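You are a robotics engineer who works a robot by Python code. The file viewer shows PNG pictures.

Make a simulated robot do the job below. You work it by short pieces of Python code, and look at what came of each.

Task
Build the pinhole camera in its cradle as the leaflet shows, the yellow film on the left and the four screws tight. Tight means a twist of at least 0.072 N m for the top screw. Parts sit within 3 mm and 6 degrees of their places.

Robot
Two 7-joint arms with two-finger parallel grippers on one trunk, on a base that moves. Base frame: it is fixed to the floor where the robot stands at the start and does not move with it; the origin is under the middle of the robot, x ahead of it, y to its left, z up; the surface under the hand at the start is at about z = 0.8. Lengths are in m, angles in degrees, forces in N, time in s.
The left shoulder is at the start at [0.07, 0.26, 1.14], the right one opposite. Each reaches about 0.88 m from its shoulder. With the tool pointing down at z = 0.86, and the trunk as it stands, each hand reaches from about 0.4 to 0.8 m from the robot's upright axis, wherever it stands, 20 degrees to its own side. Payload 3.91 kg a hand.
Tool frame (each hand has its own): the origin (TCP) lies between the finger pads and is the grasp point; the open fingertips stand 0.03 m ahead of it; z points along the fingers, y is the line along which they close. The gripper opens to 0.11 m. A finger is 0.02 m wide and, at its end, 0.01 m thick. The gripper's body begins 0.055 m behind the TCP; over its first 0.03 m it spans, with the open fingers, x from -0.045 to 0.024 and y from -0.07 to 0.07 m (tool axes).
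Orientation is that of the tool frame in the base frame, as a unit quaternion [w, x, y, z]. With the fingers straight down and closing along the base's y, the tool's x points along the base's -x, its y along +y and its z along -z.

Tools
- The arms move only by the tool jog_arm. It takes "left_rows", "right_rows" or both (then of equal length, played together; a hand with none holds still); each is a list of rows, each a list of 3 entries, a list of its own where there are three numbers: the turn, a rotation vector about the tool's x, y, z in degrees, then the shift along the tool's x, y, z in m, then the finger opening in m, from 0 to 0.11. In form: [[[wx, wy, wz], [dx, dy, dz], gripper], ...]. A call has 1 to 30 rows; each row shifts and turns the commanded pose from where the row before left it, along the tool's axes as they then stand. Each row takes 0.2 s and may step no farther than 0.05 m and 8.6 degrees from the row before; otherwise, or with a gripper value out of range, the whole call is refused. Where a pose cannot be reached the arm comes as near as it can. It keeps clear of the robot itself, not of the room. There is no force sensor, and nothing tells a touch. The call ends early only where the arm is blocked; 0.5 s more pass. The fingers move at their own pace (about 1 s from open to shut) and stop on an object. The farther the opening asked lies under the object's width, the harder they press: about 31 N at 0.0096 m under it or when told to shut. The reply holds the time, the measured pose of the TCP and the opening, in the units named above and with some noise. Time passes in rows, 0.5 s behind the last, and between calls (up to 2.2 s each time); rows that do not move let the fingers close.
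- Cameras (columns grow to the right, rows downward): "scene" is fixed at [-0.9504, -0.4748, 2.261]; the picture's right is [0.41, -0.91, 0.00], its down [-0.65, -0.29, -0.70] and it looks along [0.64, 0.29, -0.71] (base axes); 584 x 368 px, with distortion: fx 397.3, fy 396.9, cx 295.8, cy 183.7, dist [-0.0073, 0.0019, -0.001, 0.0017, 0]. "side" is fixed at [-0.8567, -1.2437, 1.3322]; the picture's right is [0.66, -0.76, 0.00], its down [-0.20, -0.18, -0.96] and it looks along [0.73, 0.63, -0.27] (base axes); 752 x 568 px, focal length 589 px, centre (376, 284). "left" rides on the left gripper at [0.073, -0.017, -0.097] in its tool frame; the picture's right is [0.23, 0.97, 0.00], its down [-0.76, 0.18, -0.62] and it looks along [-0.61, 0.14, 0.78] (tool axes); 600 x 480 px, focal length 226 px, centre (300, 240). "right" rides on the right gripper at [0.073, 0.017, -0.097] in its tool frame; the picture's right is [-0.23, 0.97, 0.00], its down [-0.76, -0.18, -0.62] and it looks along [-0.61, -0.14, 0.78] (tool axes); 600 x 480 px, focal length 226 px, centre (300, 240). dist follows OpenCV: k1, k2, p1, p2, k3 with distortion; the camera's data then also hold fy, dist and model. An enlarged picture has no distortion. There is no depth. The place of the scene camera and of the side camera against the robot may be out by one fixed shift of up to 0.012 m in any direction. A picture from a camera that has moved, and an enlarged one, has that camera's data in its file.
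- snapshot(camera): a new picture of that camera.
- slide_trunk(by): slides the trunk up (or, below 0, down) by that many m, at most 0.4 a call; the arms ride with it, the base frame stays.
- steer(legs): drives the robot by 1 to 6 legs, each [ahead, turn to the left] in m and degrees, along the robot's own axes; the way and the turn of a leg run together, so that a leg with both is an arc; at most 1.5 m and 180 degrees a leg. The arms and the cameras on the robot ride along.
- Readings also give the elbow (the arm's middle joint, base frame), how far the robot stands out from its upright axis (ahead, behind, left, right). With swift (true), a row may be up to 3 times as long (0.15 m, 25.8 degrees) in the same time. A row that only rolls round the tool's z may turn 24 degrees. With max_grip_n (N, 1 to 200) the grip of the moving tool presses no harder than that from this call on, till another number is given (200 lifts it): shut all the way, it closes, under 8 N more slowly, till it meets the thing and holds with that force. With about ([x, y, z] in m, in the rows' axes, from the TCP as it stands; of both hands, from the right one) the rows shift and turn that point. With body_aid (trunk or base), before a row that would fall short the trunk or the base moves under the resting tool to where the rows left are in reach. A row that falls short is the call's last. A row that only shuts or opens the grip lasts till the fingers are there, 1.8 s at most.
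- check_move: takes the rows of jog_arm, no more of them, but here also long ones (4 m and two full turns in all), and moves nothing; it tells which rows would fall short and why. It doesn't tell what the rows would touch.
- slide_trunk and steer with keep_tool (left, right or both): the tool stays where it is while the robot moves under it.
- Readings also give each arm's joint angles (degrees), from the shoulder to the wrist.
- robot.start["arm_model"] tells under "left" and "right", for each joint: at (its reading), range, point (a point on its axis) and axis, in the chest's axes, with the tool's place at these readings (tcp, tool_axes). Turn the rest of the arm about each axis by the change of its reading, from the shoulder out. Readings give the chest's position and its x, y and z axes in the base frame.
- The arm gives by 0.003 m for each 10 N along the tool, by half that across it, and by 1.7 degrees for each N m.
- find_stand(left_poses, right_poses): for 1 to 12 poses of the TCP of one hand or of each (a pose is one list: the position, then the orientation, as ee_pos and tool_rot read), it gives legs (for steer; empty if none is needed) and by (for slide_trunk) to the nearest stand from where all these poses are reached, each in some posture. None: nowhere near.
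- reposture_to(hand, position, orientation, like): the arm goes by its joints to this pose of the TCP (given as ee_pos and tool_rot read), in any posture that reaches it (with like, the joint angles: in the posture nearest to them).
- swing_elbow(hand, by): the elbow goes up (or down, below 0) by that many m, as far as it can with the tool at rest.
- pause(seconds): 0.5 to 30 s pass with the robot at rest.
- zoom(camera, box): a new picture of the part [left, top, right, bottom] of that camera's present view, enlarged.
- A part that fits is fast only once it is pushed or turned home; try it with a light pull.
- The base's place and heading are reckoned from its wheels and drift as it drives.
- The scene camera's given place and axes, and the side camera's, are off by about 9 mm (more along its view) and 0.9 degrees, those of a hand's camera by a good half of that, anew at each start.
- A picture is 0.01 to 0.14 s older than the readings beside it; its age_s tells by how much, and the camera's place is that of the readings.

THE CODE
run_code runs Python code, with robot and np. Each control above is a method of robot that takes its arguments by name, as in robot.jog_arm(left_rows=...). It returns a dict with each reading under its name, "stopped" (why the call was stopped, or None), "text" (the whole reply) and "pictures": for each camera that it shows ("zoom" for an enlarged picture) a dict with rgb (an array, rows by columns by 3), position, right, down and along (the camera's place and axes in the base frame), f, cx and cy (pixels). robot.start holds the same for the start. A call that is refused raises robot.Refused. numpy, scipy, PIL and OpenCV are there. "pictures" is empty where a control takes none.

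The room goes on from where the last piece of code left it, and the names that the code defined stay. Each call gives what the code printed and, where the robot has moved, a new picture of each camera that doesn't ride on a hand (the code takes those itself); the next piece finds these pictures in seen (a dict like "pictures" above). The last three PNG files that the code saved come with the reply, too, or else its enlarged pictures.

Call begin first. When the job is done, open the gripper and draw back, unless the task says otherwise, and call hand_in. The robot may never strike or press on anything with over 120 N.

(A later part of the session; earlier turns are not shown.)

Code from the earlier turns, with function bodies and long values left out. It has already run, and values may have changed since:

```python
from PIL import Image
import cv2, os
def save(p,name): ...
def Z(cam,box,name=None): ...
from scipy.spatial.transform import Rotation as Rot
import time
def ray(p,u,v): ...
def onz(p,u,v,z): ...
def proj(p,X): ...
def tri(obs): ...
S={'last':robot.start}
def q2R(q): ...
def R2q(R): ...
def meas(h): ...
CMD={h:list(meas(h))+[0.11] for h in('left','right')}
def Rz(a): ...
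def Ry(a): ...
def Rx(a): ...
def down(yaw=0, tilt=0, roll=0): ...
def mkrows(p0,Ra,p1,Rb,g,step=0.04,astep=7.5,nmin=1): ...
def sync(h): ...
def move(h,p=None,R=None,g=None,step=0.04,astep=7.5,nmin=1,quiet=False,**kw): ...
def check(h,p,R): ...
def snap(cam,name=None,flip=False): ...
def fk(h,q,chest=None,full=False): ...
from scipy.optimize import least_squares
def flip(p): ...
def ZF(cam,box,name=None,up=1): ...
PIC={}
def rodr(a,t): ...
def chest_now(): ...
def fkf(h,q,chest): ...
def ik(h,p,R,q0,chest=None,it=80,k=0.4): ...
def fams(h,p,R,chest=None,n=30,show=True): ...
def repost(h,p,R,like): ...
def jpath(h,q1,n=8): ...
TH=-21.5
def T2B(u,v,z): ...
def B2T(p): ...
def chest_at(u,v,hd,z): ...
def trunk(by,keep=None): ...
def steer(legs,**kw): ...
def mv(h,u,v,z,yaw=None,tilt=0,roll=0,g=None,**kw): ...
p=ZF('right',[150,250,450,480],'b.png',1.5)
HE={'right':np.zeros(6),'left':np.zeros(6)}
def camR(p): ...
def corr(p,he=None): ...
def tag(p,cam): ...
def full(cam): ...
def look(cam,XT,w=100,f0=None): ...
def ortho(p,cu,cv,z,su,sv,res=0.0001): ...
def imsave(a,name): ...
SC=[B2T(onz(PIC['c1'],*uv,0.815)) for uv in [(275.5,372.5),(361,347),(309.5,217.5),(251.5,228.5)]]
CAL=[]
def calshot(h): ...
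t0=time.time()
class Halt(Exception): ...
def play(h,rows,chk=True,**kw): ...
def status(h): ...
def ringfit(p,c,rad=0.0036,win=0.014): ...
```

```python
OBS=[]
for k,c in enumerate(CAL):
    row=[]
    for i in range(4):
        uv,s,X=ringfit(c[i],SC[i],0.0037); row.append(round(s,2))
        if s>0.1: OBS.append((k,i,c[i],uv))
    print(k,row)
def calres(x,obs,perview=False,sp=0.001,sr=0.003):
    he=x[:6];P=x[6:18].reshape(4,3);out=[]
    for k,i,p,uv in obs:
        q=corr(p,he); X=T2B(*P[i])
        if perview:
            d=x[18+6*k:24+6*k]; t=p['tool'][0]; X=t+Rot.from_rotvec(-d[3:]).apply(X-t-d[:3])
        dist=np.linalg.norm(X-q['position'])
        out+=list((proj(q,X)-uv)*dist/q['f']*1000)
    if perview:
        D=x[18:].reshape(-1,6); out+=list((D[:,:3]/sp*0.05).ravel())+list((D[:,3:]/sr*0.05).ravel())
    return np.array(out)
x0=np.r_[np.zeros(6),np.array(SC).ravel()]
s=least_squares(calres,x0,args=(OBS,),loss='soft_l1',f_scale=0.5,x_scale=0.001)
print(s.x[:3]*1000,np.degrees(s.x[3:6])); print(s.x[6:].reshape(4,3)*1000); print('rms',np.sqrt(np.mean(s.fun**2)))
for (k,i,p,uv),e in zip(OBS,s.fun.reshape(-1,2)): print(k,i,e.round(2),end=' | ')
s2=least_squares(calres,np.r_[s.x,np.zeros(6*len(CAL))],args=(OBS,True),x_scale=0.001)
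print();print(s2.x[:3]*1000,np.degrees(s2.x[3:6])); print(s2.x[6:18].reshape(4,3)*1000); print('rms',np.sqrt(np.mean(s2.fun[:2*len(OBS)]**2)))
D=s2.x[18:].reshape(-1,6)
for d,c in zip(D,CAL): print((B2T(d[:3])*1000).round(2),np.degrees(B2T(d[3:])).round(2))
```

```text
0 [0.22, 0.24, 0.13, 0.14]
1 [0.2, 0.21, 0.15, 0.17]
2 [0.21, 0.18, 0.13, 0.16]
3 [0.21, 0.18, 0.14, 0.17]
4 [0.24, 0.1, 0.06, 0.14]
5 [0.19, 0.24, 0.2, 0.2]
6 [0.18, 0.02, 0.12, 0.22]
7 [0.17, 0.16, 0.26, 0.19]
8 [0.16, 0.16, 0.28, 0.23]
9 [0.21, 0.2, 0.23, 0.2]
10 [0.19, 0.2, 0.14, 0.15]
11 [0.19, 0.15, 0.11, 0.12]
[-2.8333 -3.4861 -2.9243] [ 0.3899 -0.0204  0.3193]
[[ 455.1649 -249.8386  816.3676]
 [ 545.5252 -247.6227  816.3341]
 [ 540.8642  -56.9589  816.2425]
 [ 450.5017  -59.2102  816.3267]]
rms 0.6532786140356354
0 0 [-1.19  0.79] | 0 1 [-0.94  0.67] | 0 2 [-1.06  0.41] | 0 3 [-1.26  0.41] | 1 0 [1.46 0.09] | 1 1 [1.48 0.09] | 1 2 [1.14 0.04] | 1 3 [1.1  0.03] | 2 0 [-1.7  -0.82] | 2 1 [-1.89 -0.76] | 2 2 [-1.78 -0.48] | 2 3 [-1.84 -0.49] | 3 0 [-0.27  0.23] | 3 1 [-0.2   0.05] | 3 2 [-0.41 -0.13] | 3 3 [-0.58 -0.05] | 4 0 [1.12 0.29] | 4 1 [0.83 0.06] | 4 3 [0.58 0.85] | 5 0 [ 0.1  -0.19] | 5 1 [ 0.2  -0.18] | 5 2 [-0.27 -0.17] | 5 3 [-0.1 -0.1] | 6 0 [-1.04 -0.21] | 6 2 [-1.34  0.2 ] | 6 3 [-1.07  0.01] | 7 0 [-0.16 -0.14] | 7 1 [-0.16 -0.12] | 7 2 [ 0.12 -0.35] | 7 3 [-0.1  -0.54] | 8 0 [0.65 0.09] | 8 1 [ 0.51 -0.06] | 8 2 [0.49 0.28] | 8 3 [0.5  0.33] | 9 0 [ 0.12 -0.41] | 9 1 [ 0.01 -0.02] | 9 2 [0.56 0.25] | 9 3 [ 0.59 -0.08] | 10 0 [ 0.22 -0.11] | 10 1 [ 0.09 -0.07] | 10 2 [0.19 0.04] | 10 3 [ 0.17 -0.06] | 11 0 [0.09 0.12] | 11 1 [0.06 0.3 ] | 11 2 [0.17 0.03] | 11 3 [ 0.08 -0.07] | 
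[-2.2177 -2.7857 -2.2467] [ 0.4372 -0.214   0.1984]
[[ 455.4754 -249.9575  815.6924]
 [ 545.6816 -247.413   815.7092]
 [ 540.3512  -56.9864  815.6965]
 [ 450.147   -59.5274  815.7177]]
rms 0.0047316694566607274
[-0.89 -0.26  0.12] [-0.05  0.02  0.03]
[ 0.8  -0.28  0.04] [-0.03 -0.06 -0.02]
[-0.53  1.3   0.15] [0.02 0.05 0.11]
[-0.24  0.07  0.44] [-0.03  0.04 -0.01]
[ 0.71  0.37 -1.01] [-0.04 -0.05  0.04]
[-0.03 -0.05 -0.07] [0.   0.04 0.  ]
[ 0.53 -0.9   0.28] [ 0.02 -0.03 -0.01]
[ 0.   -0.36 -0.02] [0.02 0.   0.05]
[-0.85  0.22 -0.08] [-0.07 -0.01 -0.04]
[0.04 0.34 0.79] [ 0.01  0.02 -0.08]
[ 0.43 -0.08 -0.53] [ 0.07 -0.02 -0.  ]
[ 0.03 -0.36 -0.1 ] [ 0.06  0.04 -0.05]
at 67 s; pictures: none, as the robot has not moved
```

```python
HE['right']=s2.x[:6].copy(); SC=[x for x in s2.x[6:18].reshape(4,3)]
def truepose(h,ids=(0,1,2,3)):
    f0=full(h); obs=[]
    for i in ids:
        p=look(h,SC[i],100,f0); uv,sc,X=ringfit(p,SC[i],0.0037,0.006)
        if sc>0.1: obs.append((p,i,uv))
    t=f0['tool'][0]
    def res(d):
        out=[]
        for p,i,uv in obs:
            X=T2B(*SC[i]); X=t+Rot.from_rotvec(-d[3:]).apply(X-t-d[:3]); out+=list((proj(p,X)-uv)*np.linalg.norm(X-p['position'])/p['f']*1000)
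        return np.r_[out,d[:3]/0.001*0.02,d[3:]/0.001*0.02]
    s=least_squares(res,np.zeros(6),x_scale=0.001); return s.x,len(obs)
mv('right',0.49,-0.20,0.93,90)
for du,dv,dz in [(0,0,0),(0,0,0),(1,0,0),(1,0,0),(-1,0,0),(-1,0,0),(0,1,0),(0,1,0),(0,-2,0),(0,0,-10),(0,0,-10),(0,0,20),(30,0,0),(-30,0,0),(0,-40,40),(0,40,-40)]:
    move('right',CMD['right'][0]+T2B(du,dv,dz)/1000,quiet=True)
    d,n=truepose('right'); pm=meas('right')[0]; c=CMD['right'][0]
    print((du,dv,dz),'read-cmd',(B2T(pm-c)*1000).round(2),'true-cmd',(B2T(pm+d[:3]-c)*1000).round(2),'true-read',(B2T(d[:3])*1000).round(2),np.degrees(d[3:]).round(2),n)
```

```text
r T [ 488.5 -200.4  930.5] err [-1.5 -0.4  0.5] rot [-0.   -0.41 -0.36] g 110.4 J [102, 19, -122, 124, -60, -6, 123]
(0, 0, 0) read-cmd [-1.67 -1.23 -0.4 ] true-cmd [-1.2  -1.22 -0.05] true-read [0.47 0.01 0.35] [ 0.04 -0.03 -0.03] 4
(0, 0, 0) read-cmd [-1.71 -1.14 -0.4 ] true-cmd [-1.21 -0.99 -0.  ] true-read [0.49 0.14 0.4 ] [ 0.04 -0.02 -0.04] 4
(1, 0, 0) read-cmd [-1.55 -0.25 -0.1 ] true-cmd [-1.69 -0.55 -0.15] true-read [-0.14 -0.3  -0.05] [-0.04  0.02 -0.02] 4
(1, 0, 0) read-cmd [-1.91 -1.61  0.9 ] true-cmd [-2.01 -2.04  0.79] true-read [-0.1  -0.43 -0.11] [-0.02  0.03  0.06] 4
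(-1, 0, 0) read-cmd [-1.    1.36 -0.3 ] true-cmd [-1.01  1.29 -0.12] true-read [-0.   -0.07  0.18] [-0.05  0.07 -0.07] 4
(-1, 0, 0) read-cmd [-0.35 -1.03  0.5 ] true-cmd [-1.03 -1.93  0.8 ] true-read [-0.68 -0.89  0.3 ] [-0.05  0.02  0.07] 4
(0, 1, 0) read-cmd [-2.28 -0.96  0.4 ] true-cmd [-2.46 -0.73  0.93] true-read [-0.18  0.23  0.53] [ 0.03  0.05 -0.06] 4
(0, 1, 0) read-cmd [-0.8   0.56  0.7 ] true-cmd [-1.29  0.51  0.89] true-read [-0.49 -0.04  0.19] [ 0.06 -0.   -0.04] 4
(0, -2, 0) read-cmd [-0.79 -0.45  0.  ] true-cmd [-0.6  -1.71 -0.32] true-read [ 0.19 -1.26 -0.32] [ 0.01  0.04 -0.01] 4
(0, 0, -10) read-cmd [-0.31 -1.12  1.9 ] true-cmd [-1.04 -0.98  1.  ] true-read [-0.73  0.14 -0.9 ] [-0.02  0.02 -0.  ] 4
(0, 0, -10) read-cmd [-1.04 -1.73  1.2 ] true-cmd [-0.97 -2.29  1.27] true-read [ 0.07 -0.56  0.07] [ 0.06 -0.04 -0.13] 4
(0, 0, 20) read-cmd [-1.3  -1.62  1.2 ] true-cmd [-1.56 -2.69  1.18] true-read [-0.26 -1.07 -0.02] [-0.01  0.03  0.01] 4
(30, 0, 0) read-cmd [ 0.66 -1.18  0.7 ] true-cmd [ 1.03 -1.56  0.94] true-read [ 0.37 -0.38  0.24] [-0.02 -0.01 -0.03] 4
(-30, 0, 0) read-cmd [-1.65 -1.01  0.8 ] true-cmd [-3.52 -1.63  0.5 ] true-read [-1.87 -0.63 -0.3 ] [-0.04  0.11  0.1 ] 4
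(0, -40, 40) read-cmd [-2.18 -0.87 -0.2 ] true-cmd [-1.3  -0.81 -0.42] true-read [ 0.88  0.06 -0.22] [ 0.05 -0.06  0.01] 4
(0, 40, -40) read-cmd [-1.09 -0.79  2.1 ] true-cmd [-1.15 -0.97  2.18] true-read [-0.06 -0.18  0.08] [-0.03 -0.08  0.  ] 4
at 78 s; pictures: scene, side, 261_zoom.png, 262_zoom.png, 263_zoom.png
```

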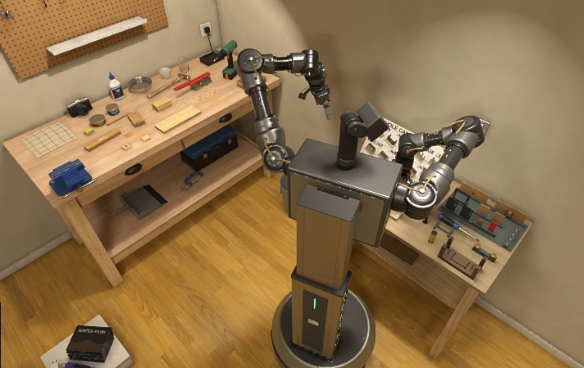

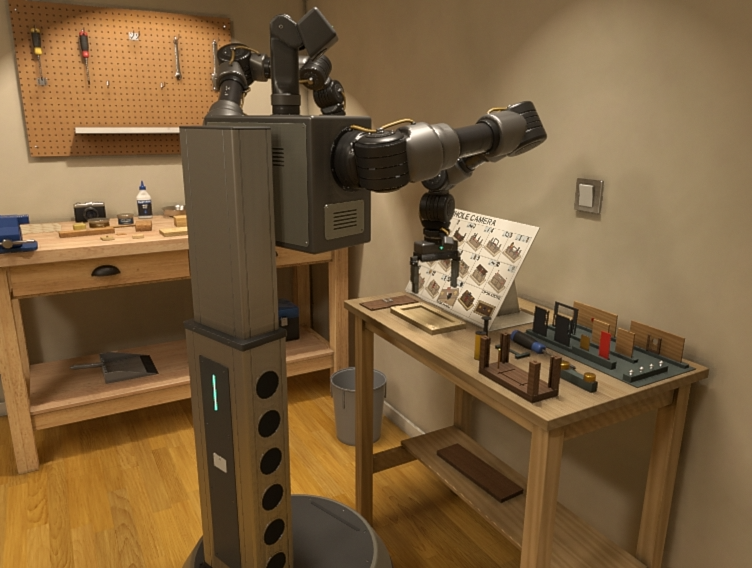

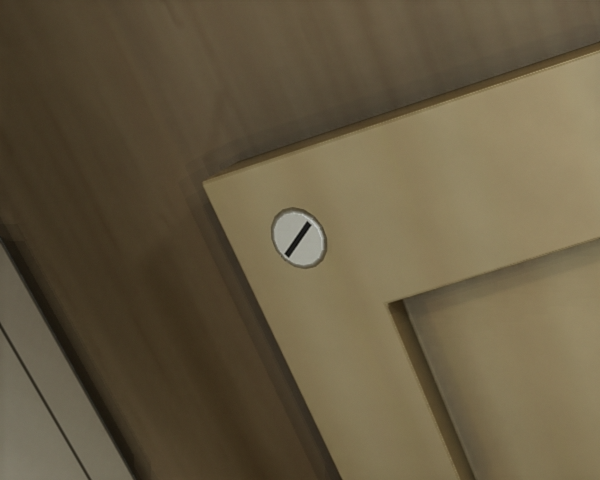

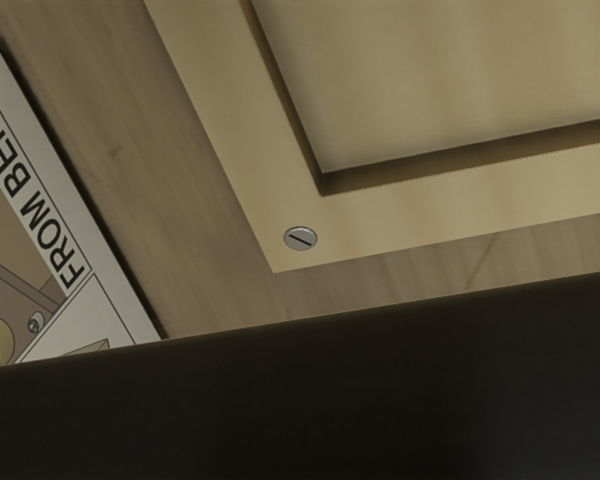

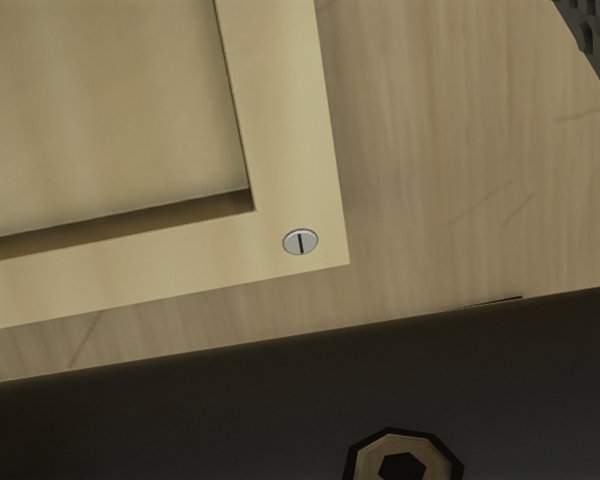

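```python
def blank(): Image.new('RGB',(8,8)).save('z.png')
def rep(lbl,h='right'):
    d,n=truepose(h); pm=meas(h)[0]; c=CMD[h][0]
    print(lbl,'read-cmd',(B2T(pm-c)*1000).round(2),'true-cmd',(B2T(pm+d[:3]-c)*1000).round(2),'true',(B2T(pm+d[:3])*1000).round(2),n,S['last'][h+'_joint angles'])
for du,dv,dz in [(0.1,0,0),(0.1,0,0),(0.3,0,0),(0.3,0,0),(0,0.3,0),(0,0.5,0),(0,0.5,0),(0,0,0.5)]:
    move('right',CMD['right'][0]+T2B(du,dv,dz)/1000,quiet=True); rep((du,dv,dz))
for by in (-0.002,-0.005,-0.01,0.01,0.007):
    trunk(by); rep(by)
for i in range(2):
    move('right',CMD['right'][0]+T2B(1,0,0)/1000,quiet=True,nmin=10); rep('10 rows 1mm')
blank()
```

```text
(0.1, 0, 0) read-cmd [-1.58 -0.62  1.8 ] true-cmd [-1.59 -0.78  1.87] true [ 488.51 -200.78  931.87] 4 [101.9, 19.0, -122.0, 124.6, -60.5, -6.2, 122.7]
(0.1, 0, 0) read-cmd [-1.61 -0.8   1.7 ] true-cmd [-1.7  -1.08  1.81] true [ 488.5  -201.08  931.81] 4 [101.9, 19.0, -122.0, 124.6, -60.5, -6.2, 122.7]
(0.3, 0, 0) read-cmd [-1.94 -0.71  1.3 ] true-cmd [-1.72  0.13  1.79] true [ 488.78 -199.87  931.79] 4 [101.9, 19.2, -122.0, 124.5, -60.5, -6.2, 122.5]
(0.3, 0, 0) read-cmd [-2.21 -0.8   1.2 ] true-cmd [-1.93 -0.04  1.71] true [ 488.87 -200.04  931.71] 4 [101.9, 19.2, -122.0, 124.5, -60.5, -6.2, 122.5]
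(0, 0.3, 0) read-cmd [-2.24 -1.01  1.3 ] true-cmd [-2.   -0.22  1.82] true [ 488.8  -199.92  931.82] 4 [101.9, 19.2, -122.0, 124.5, -60.5, -6.2, 122.5]
(0, 0.5, 0) read-cmd [-1.95 -1.72  1.  ] true-cmd [-1.82 -2.57  0.42] true [ 488.98 -201.77  930.42] 4 [101.9, 19.1, -122.0, 124.2, -60.5, -6.1, 122.3]
(0, 0.5, 0) read-cmd [-1.7 -0.4  1.2] true-cmd [-2.04 -0.61  1.96] true [ 488.76 -199.31  931.96] 4 [101.8, 19.0, -122.0, 124.2, -60.5, -6.1, 122.5]
(0, 0, 0.5) read-cmd [-1.64 -0.27  0.7 ] true-cmd [-1.99 -0.41  1.45] true [ 488.81 -199.11  931.95] 4 [101.8, 19.0, -122.0, 124.2, -60.5, -6.1, 122.5]
chest [-0.0265, -0.2092, 1.2513]
-0.002 read-cmd [-1.05 -0.14  2.3 ] true-cmd [-1.19 -0.75  2.44] true [ 489.61 -199.45  929.44] 4 [102.4, 19.0, -121.9, 124.5, -60.5, -5.7, 122.7]
chest [-0.0268, -0.2083, 1.2479]
-0.005 read-cmd [-0.88  0.25  1.1 ] true-cmd [-1.18  1.27  2.09] true [ 489.62 -197.43  925.69] 4 [102.0, 18.9, -122.0, 124.2, -60.4, -5.9, 122.5]
chest [-0.0267, -0.2085, 1.2358]
-0.01 read-cmd [-1.4  -1.14  3.  ] true-cmd [-2.33 -0.01  2.54] true [ 488.47 -198.71  914.04] 4 [102.3, 19.1, -122.1, 124.2, -60.3, -5.8, 122.4]
chest [-0.0246, -0.2088, 1.2453]
0.01 read-cmd [-0.58 -0.5   2.9 ] true-cmd [ 0.06 -0.3   2.64] true [ 490.86 -199.    923.64] 4 [102.5, 19.1, -121.7, 124.4, -60.7, -5.5, 122.6]
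chest [-0.0273, -0.2085, 1.2535]
0.007 read-cmd [-0.95 -2.04  1.6 ] true-cmd [-1.3  -2.45  2.59] true [ 489.5  -201.15  931.79] 4 [102.2, 19.1, -121.9, 124.3, -60.5, -5.7, 122.5]
10 rows 1mm read-cmd [-1.55 -1.67  1.7 ] true-cmd [-1.84 -2.03  2.66] true [ 489.96 -200.73  931.86] 4 [102.2, 19.1, -121.9, 124.2, -60.5, -5.7, 122.4]
10 rows 1mm read-cmd [-0.02 -0.45  2.2 ] true-cmd [ 0.27 -1.77  2.1 ] true [ 493.07 -200.47  931.3 ] 4 [102.2, 19.2, -121.9, 124.0, -60.5, -5.6, 122.1]
at 90 s; pictures: scene, side, z.png
```

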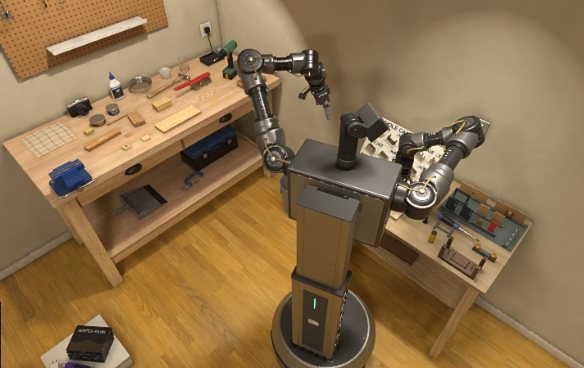

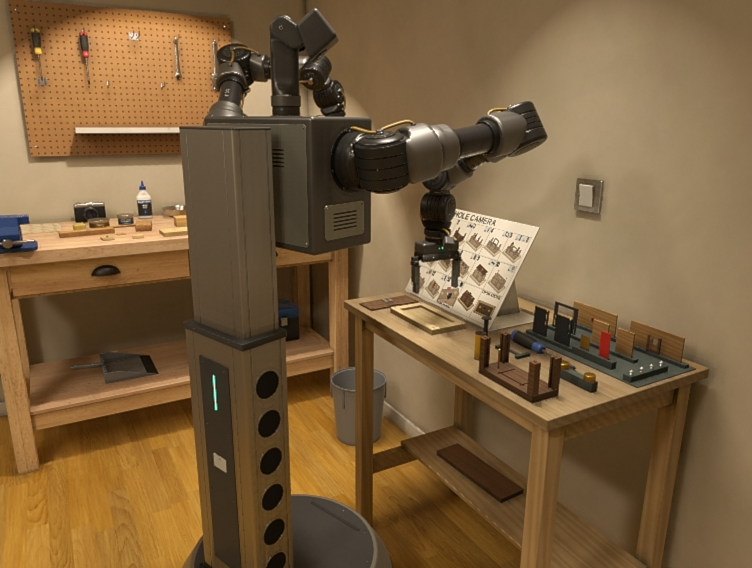

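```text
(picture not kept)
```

```python
mv('right',0.49,-0.25,1.0,90)
trunk(0.08)
mv('right',0.50,-0.45,1.02,90)
mv('right',0.47,-0.62,0.96,90)
f0=full('right'); imsave(f0['rgb'],'a.png'); PIC['b1']=f0
p=look('right',(0.44,-0.57,0.83),220,f0); imsave(cv2.resize(p['rgb'],None,fx=1.5,fy=1.5,interpolation=cv2.INTER_CUBIC),'b.png'); PIC['b1z']=p
```

```text
r T [ 490.4 -251.  1001.8] err [ 0.4 -1.   1.8] rot [ 0.25 -0.45 -0.26] g 110.4 J [113, 28, -120, 135, -63, 1, 124]
chest [-0.0257, -0.2088, 1.3341]
r T [ 500.2 -449.4 1023.1] err [0.2 0.6 3.1] rot [ 0.12 -0.22 -0.26] g 110.4 J [108, 66, -128, 139, -70, -11, 90]
r T [ 470.3 -618.2  963.6] err [0.3 1.8 3.6] rot [ 0.31 -0.35 -0.26] g 110.4 J [100, 99, -125, 125, -69, -15, 45]
at 96 s; pictures: scene, side, a.png, b.png
```

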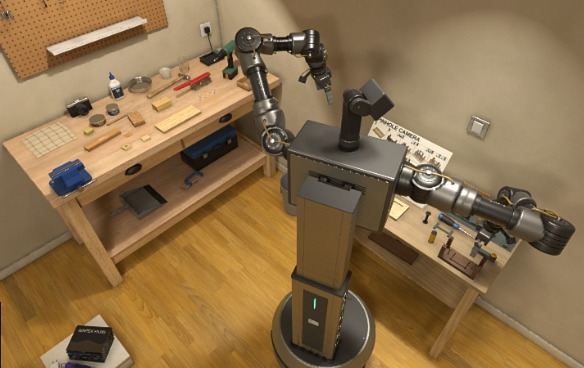

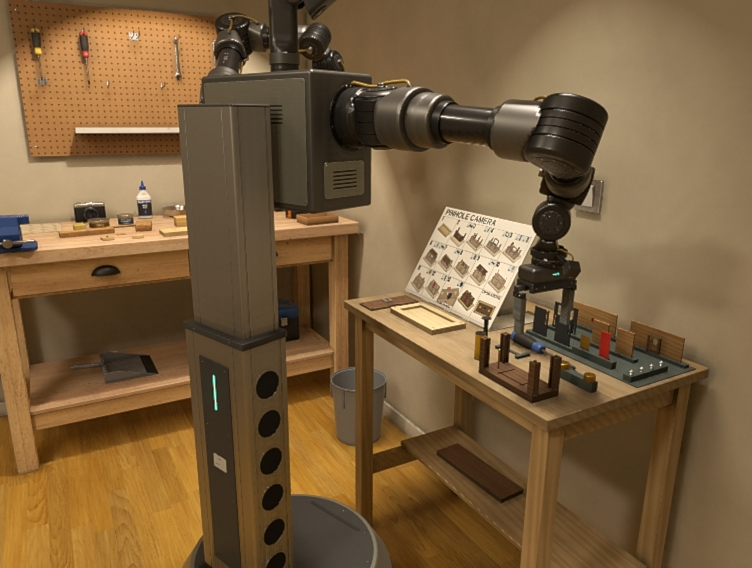

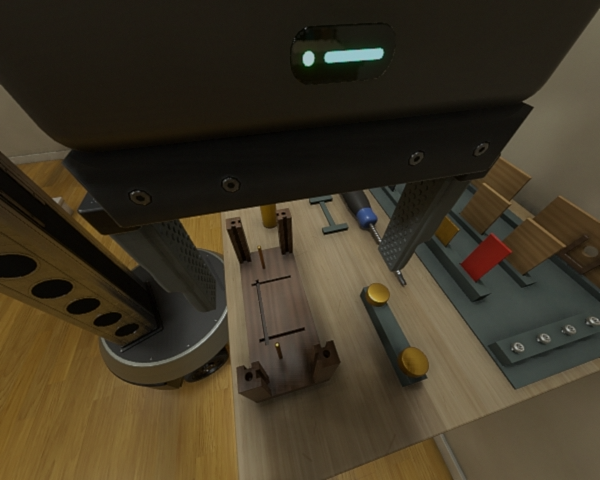

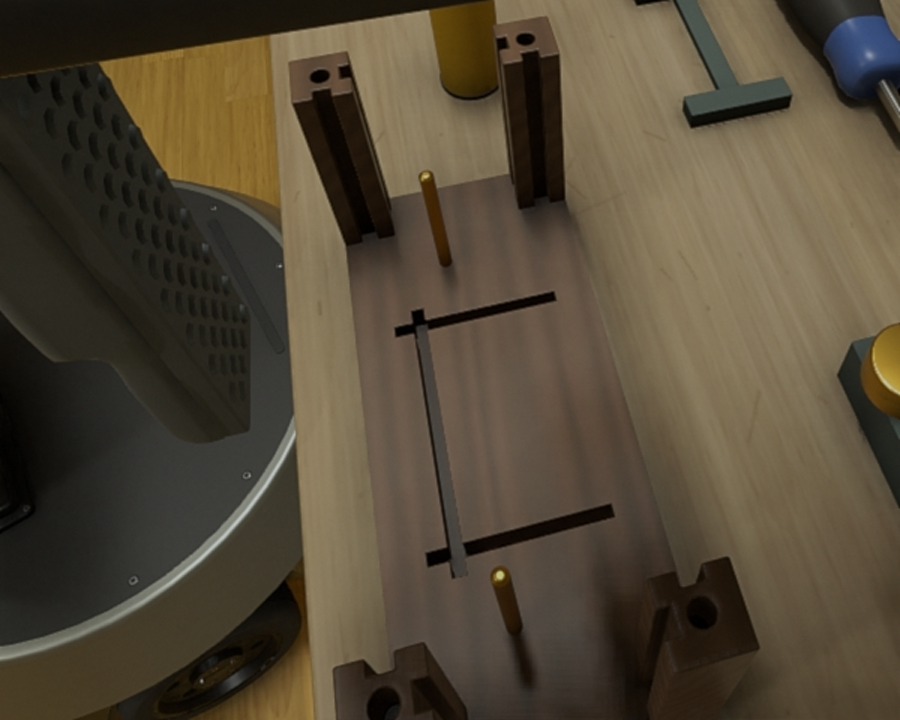

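```python
def mosaic(cam,box=(0,160,600,480),k=3):
    # tiles at k-fold magnification, put together as one big picture
    f0=full(cam); w=600//k; h=480//k; l0,t0,r0,b0=box
    nx=int(np.ceil((r0-l0)/w)); ny=int(np.ceil((b0-t0)/h)); l0=min(l0,600-nx*w); t0=min(t0,480-ny*h)
    rows=[];first=None
    for j in range(ny):
        row=[]
        for i in range(nx):
            p=ZF(cam,[l0+i*w,t0+j*h,l0+(i+1)*w,t0+(j+1)*h]); first=first or p; row.append(p['rgb'])
        rows.append(np.hstack(row))
    p=dict(first); p['rgb']=np.vstack(rows); return tag(p,cam)
def mos(cam,pts,k=6,pad=6):
    f0=full(cam); uv=proj(f0,np.array(pts)@Rz(TH).T)
    l,t=np.maximum(np.floor(uv.min(0)-pad),0).astype(int); r_,b=np.minimum(np.ceil(uv.max(0)+pad),[600,480]).astype(int)
    return mosaic(cam,(l,t,r_,b),k)
def boxpts(u0,u1,v0,v1,z0,z1): return [(u,v,z) for u in(u0,u1) for v in(v0,v1) for z in(z0,z1)]
print(B2T(onz(PIC['b1z'],347/1.5,243/1.5,0.815)),B2T(onz(PIC['b1z'],566/1.5,201/1.5,0.815)))
BB=boxpts(0.40,0.48,-0.665,-0.48,0.80,0.88)
t0=time.time(); V1=mos('right',BB); print(V1['rgb'].shape,time.time()-t0)
mv('right',0.46,-0.57,0.96,180); V2=mos('right',BB); print(V2['rgb'].shape)
mv('right',0.46,-0.53,0.96,270); V3=mos('right',BB)
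def show(p,name,maxw=1000):
    a=p['rgb'] if isinstance(p,dict) else p; s=min(1,maxw/max(a.shape[:2])); imsave(cv2.resize(a,None,fx=s,fy=s,interpolation=cv2.INTER_AREA),name); return s
print(show(V2,'a.png',1200),show(V3,'b.png'))
```

```text
[ 0.4126 -0.5136  0.815 ] [ 0.4842 -0.5138  0.815 ]
(1440, 1200, 3) 5.440124034881592
r T [ 460.3 -569.2  963. ] err [0.3 0.8 3. ] rot [-0.11 -0.02  0.07] g 110.4 J [93, 91, -122, 132, -68, -19, -32]
(960, 1800, 3)
r T [ 462.  -529.6  963.3] err [2.  0.4 3.3] rot [-0.19 -0.28 -0.1 ] g 110.4 J [87, 84, -117, 136, -68, -22, -110]
0.6666666666666666 0.6944444444444444
at 101 s; pictures: scene, side, a.png, b.png
```

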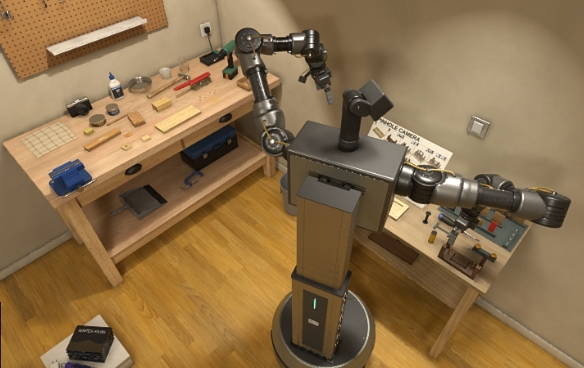

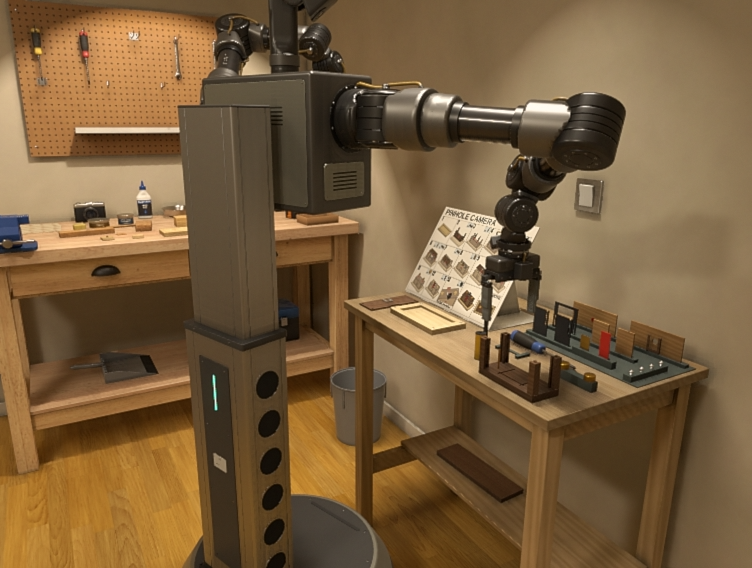

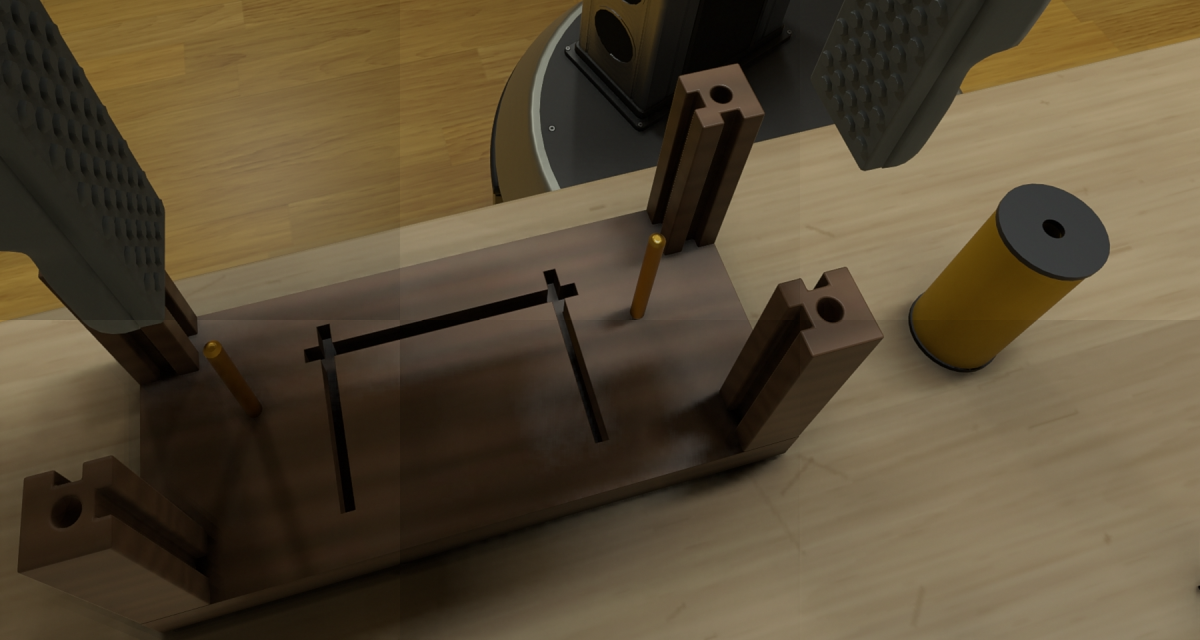

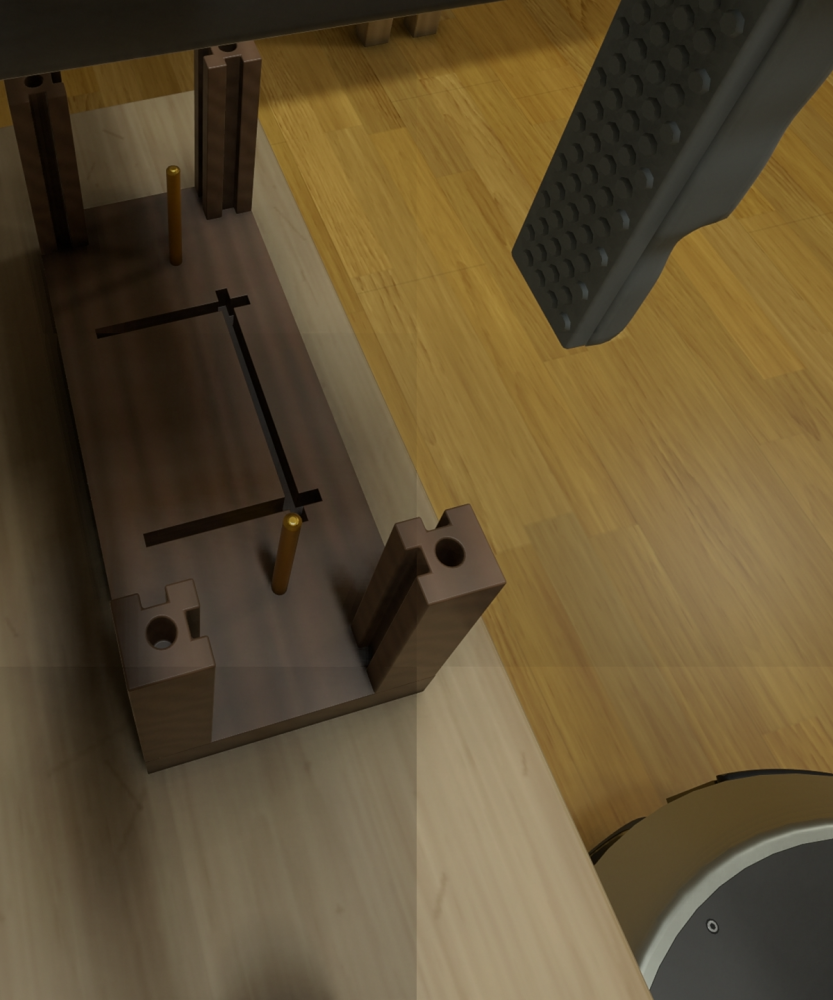

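```python
def T3(*obs):
    X,e=tri([(p,u/s,v/s) for p,s,(u,v) in obs]); return (B2T(X)*1000).round(1),e
a=(V2,2/3);b=(V3,1000/1440);c=(PIC['b1z'],1.5)
for nm,pa,pb,pc in [('post -+',(721,94),(450,551),(320,76)),('post ++',(829,309),(161,632),(525,39)),('post +-',(66,511),(37,81),(702,612)),('post --',None,(228,47),(384,705)),('pin+',(656,240),(292,520),(426,176)),('pin-',(212,348),(173,170),(500,575)),('s+far',(601,441),(146,541),(554,296)),('s-far',(348,511),(98,334),(612,511)),('s+near',(550,270),(320,495),(395,332)),('s-near',(323,325),(248,300),(427,559)),('bot++',(786,453),(149,772),None),('top++',(882,337),(131,690),(547,17)),('yel',(1053,228),None,None)][:-1]:
    print(nm,T3(*[(x[0],x[1],uv) for x,uv in zip((a,b,c),(pa,pb,pc)) if uv]))
```

```text
post -+ (array([ 419.6, -507.7,  884.3]), [0.11, 0.42, 0.5])
post ++ (array([ 475.5, -506.3,  883.8]), [0.22, 0.32, 0.47])
post +- (array([ 478.8, -656.7,  883.4]), [0.35, 0.67, 0.6])
post -- (array([ 423. , -657.7,  883.1]), [0.09, 0.09])
pin+ (array([ 442.1, -528.9,  860.3]), [0.2, 0.3, 0.4])
pin- (array([ 444.5, -635.7,  860.1]), [0.38, 0.26, 0.22])
s+far (array([ 472.7, -548.4,  815.2]), [0.38, 0.3, 0.32])
s-far (array([ 474.2, -614.7,  814.9]), [0.23, 0.27, 0.28])
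s+near (array([ 424.1, -549.4,  815.8]), [0.15, 0.2, 0.3])
s-near (array([ 425.8, -615.5,  815.9]), [0.47, 0.32, 0.19])
bot++ (array([ 483. , -498.1,  799.7]), [0.4, 0.4])
top++ (array([ 483.1, -498.3,  883.2]), [0.09, 0.73, 0.78])
at 101 s; pictures: none, as the robot has not moved
```

```python
def orthoF(p,F,cx,cy,z,sx,sy,res=0.1,grid=5,gain=None,axes='xy'):
    # F=(origin in T mm, yaw deg): local frame; picture up=+x, right=-y ; all in mm
    H=int(round(sx/res));W=int(round(sy/res))
    yy,xx=np.meshgrid(cy-(np.arange(W)+.5-W/2)*res,cx-(np.arange(H)+.5-H/2)*res)
    X=L2B(F,np.stack([xx,yy,np.full_like(xx,z)],-1))
    uv=(proj(p,X)-0.5).astype(np.float32)
    im=cv2.remap(p['rgb'],uv[...,0],uv[...,1],cv2.INTER_CUBIC)
    im=bright(im,gain)
    if grid:
        for g in np.arange(np.ceil((cx-sx/2)/grid)*grid,cx+sx/2,grid):
            i=int(round((cx-g)/res+H/2-.5)); cv2.line(im,(0,i),(7,i),(0,255,255),1); cv2.putText(im,'%g'%g,(8,i+4),0,0.35,(0,255,255),1)
            for g2 in np.arange(np.ceil((cy-sy/2)/grid)*grid,cy+sy/2,grid):
                j=int(round((cy-g2)/res+W/2-.5)); cv2.circle(im,(j,i),1,(0,255,255),-1)
        for g in np.arange(np.ceil((cy-sy/2)/grid)*grid,cy+sy/2,grid):
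            j=int(round((cy-g)/res+W/2-.5)); cv2.line(im,(j,0),(j,7),(0,255,255),1); cv2.putText(im,'%g'%g,(j-10,18),0,0.35,(0,255,255),1)
    return im
def bright(im,gam=None):
    gam=0.65 if gam is None else gam
    return np.ascontiguousarray((255*(im/255.)**gam).astype(np.uint8))
def FR(F):
    o,y=F
    return Rz(y) if np.isscalar(y) else np.asarray(y)
def L2T(F,X): return np.asarray(X,float)@FR(F).T+np.asarray(F[0],float)
def T2L(F,X): return (np.asarray(X,float)-np.asarray(F[0],float))@FR(F)
def L2B(F,X): return L2T(F,X)@Rz(TH).T/1000
FB0=(np.array([449.2,-582.1,799.9]),181.3)
imsave(np.hstack([orthoF(V3,FB0,28,-75,83.6,24,24,0.06,2.5),orthoF(V3,FB0,-28,-75,83.6,24,24,0.06,2.5),orthoF(V2,FB0,-28,75,83.6,24,24,0.06,2.5)]),'a.png')
imsave(orthoF(V2,FB0,0,0,15.5,76,120,0.1,5),'b.png')
```

```text
at 101 s; pictures: a.png, b.png
```

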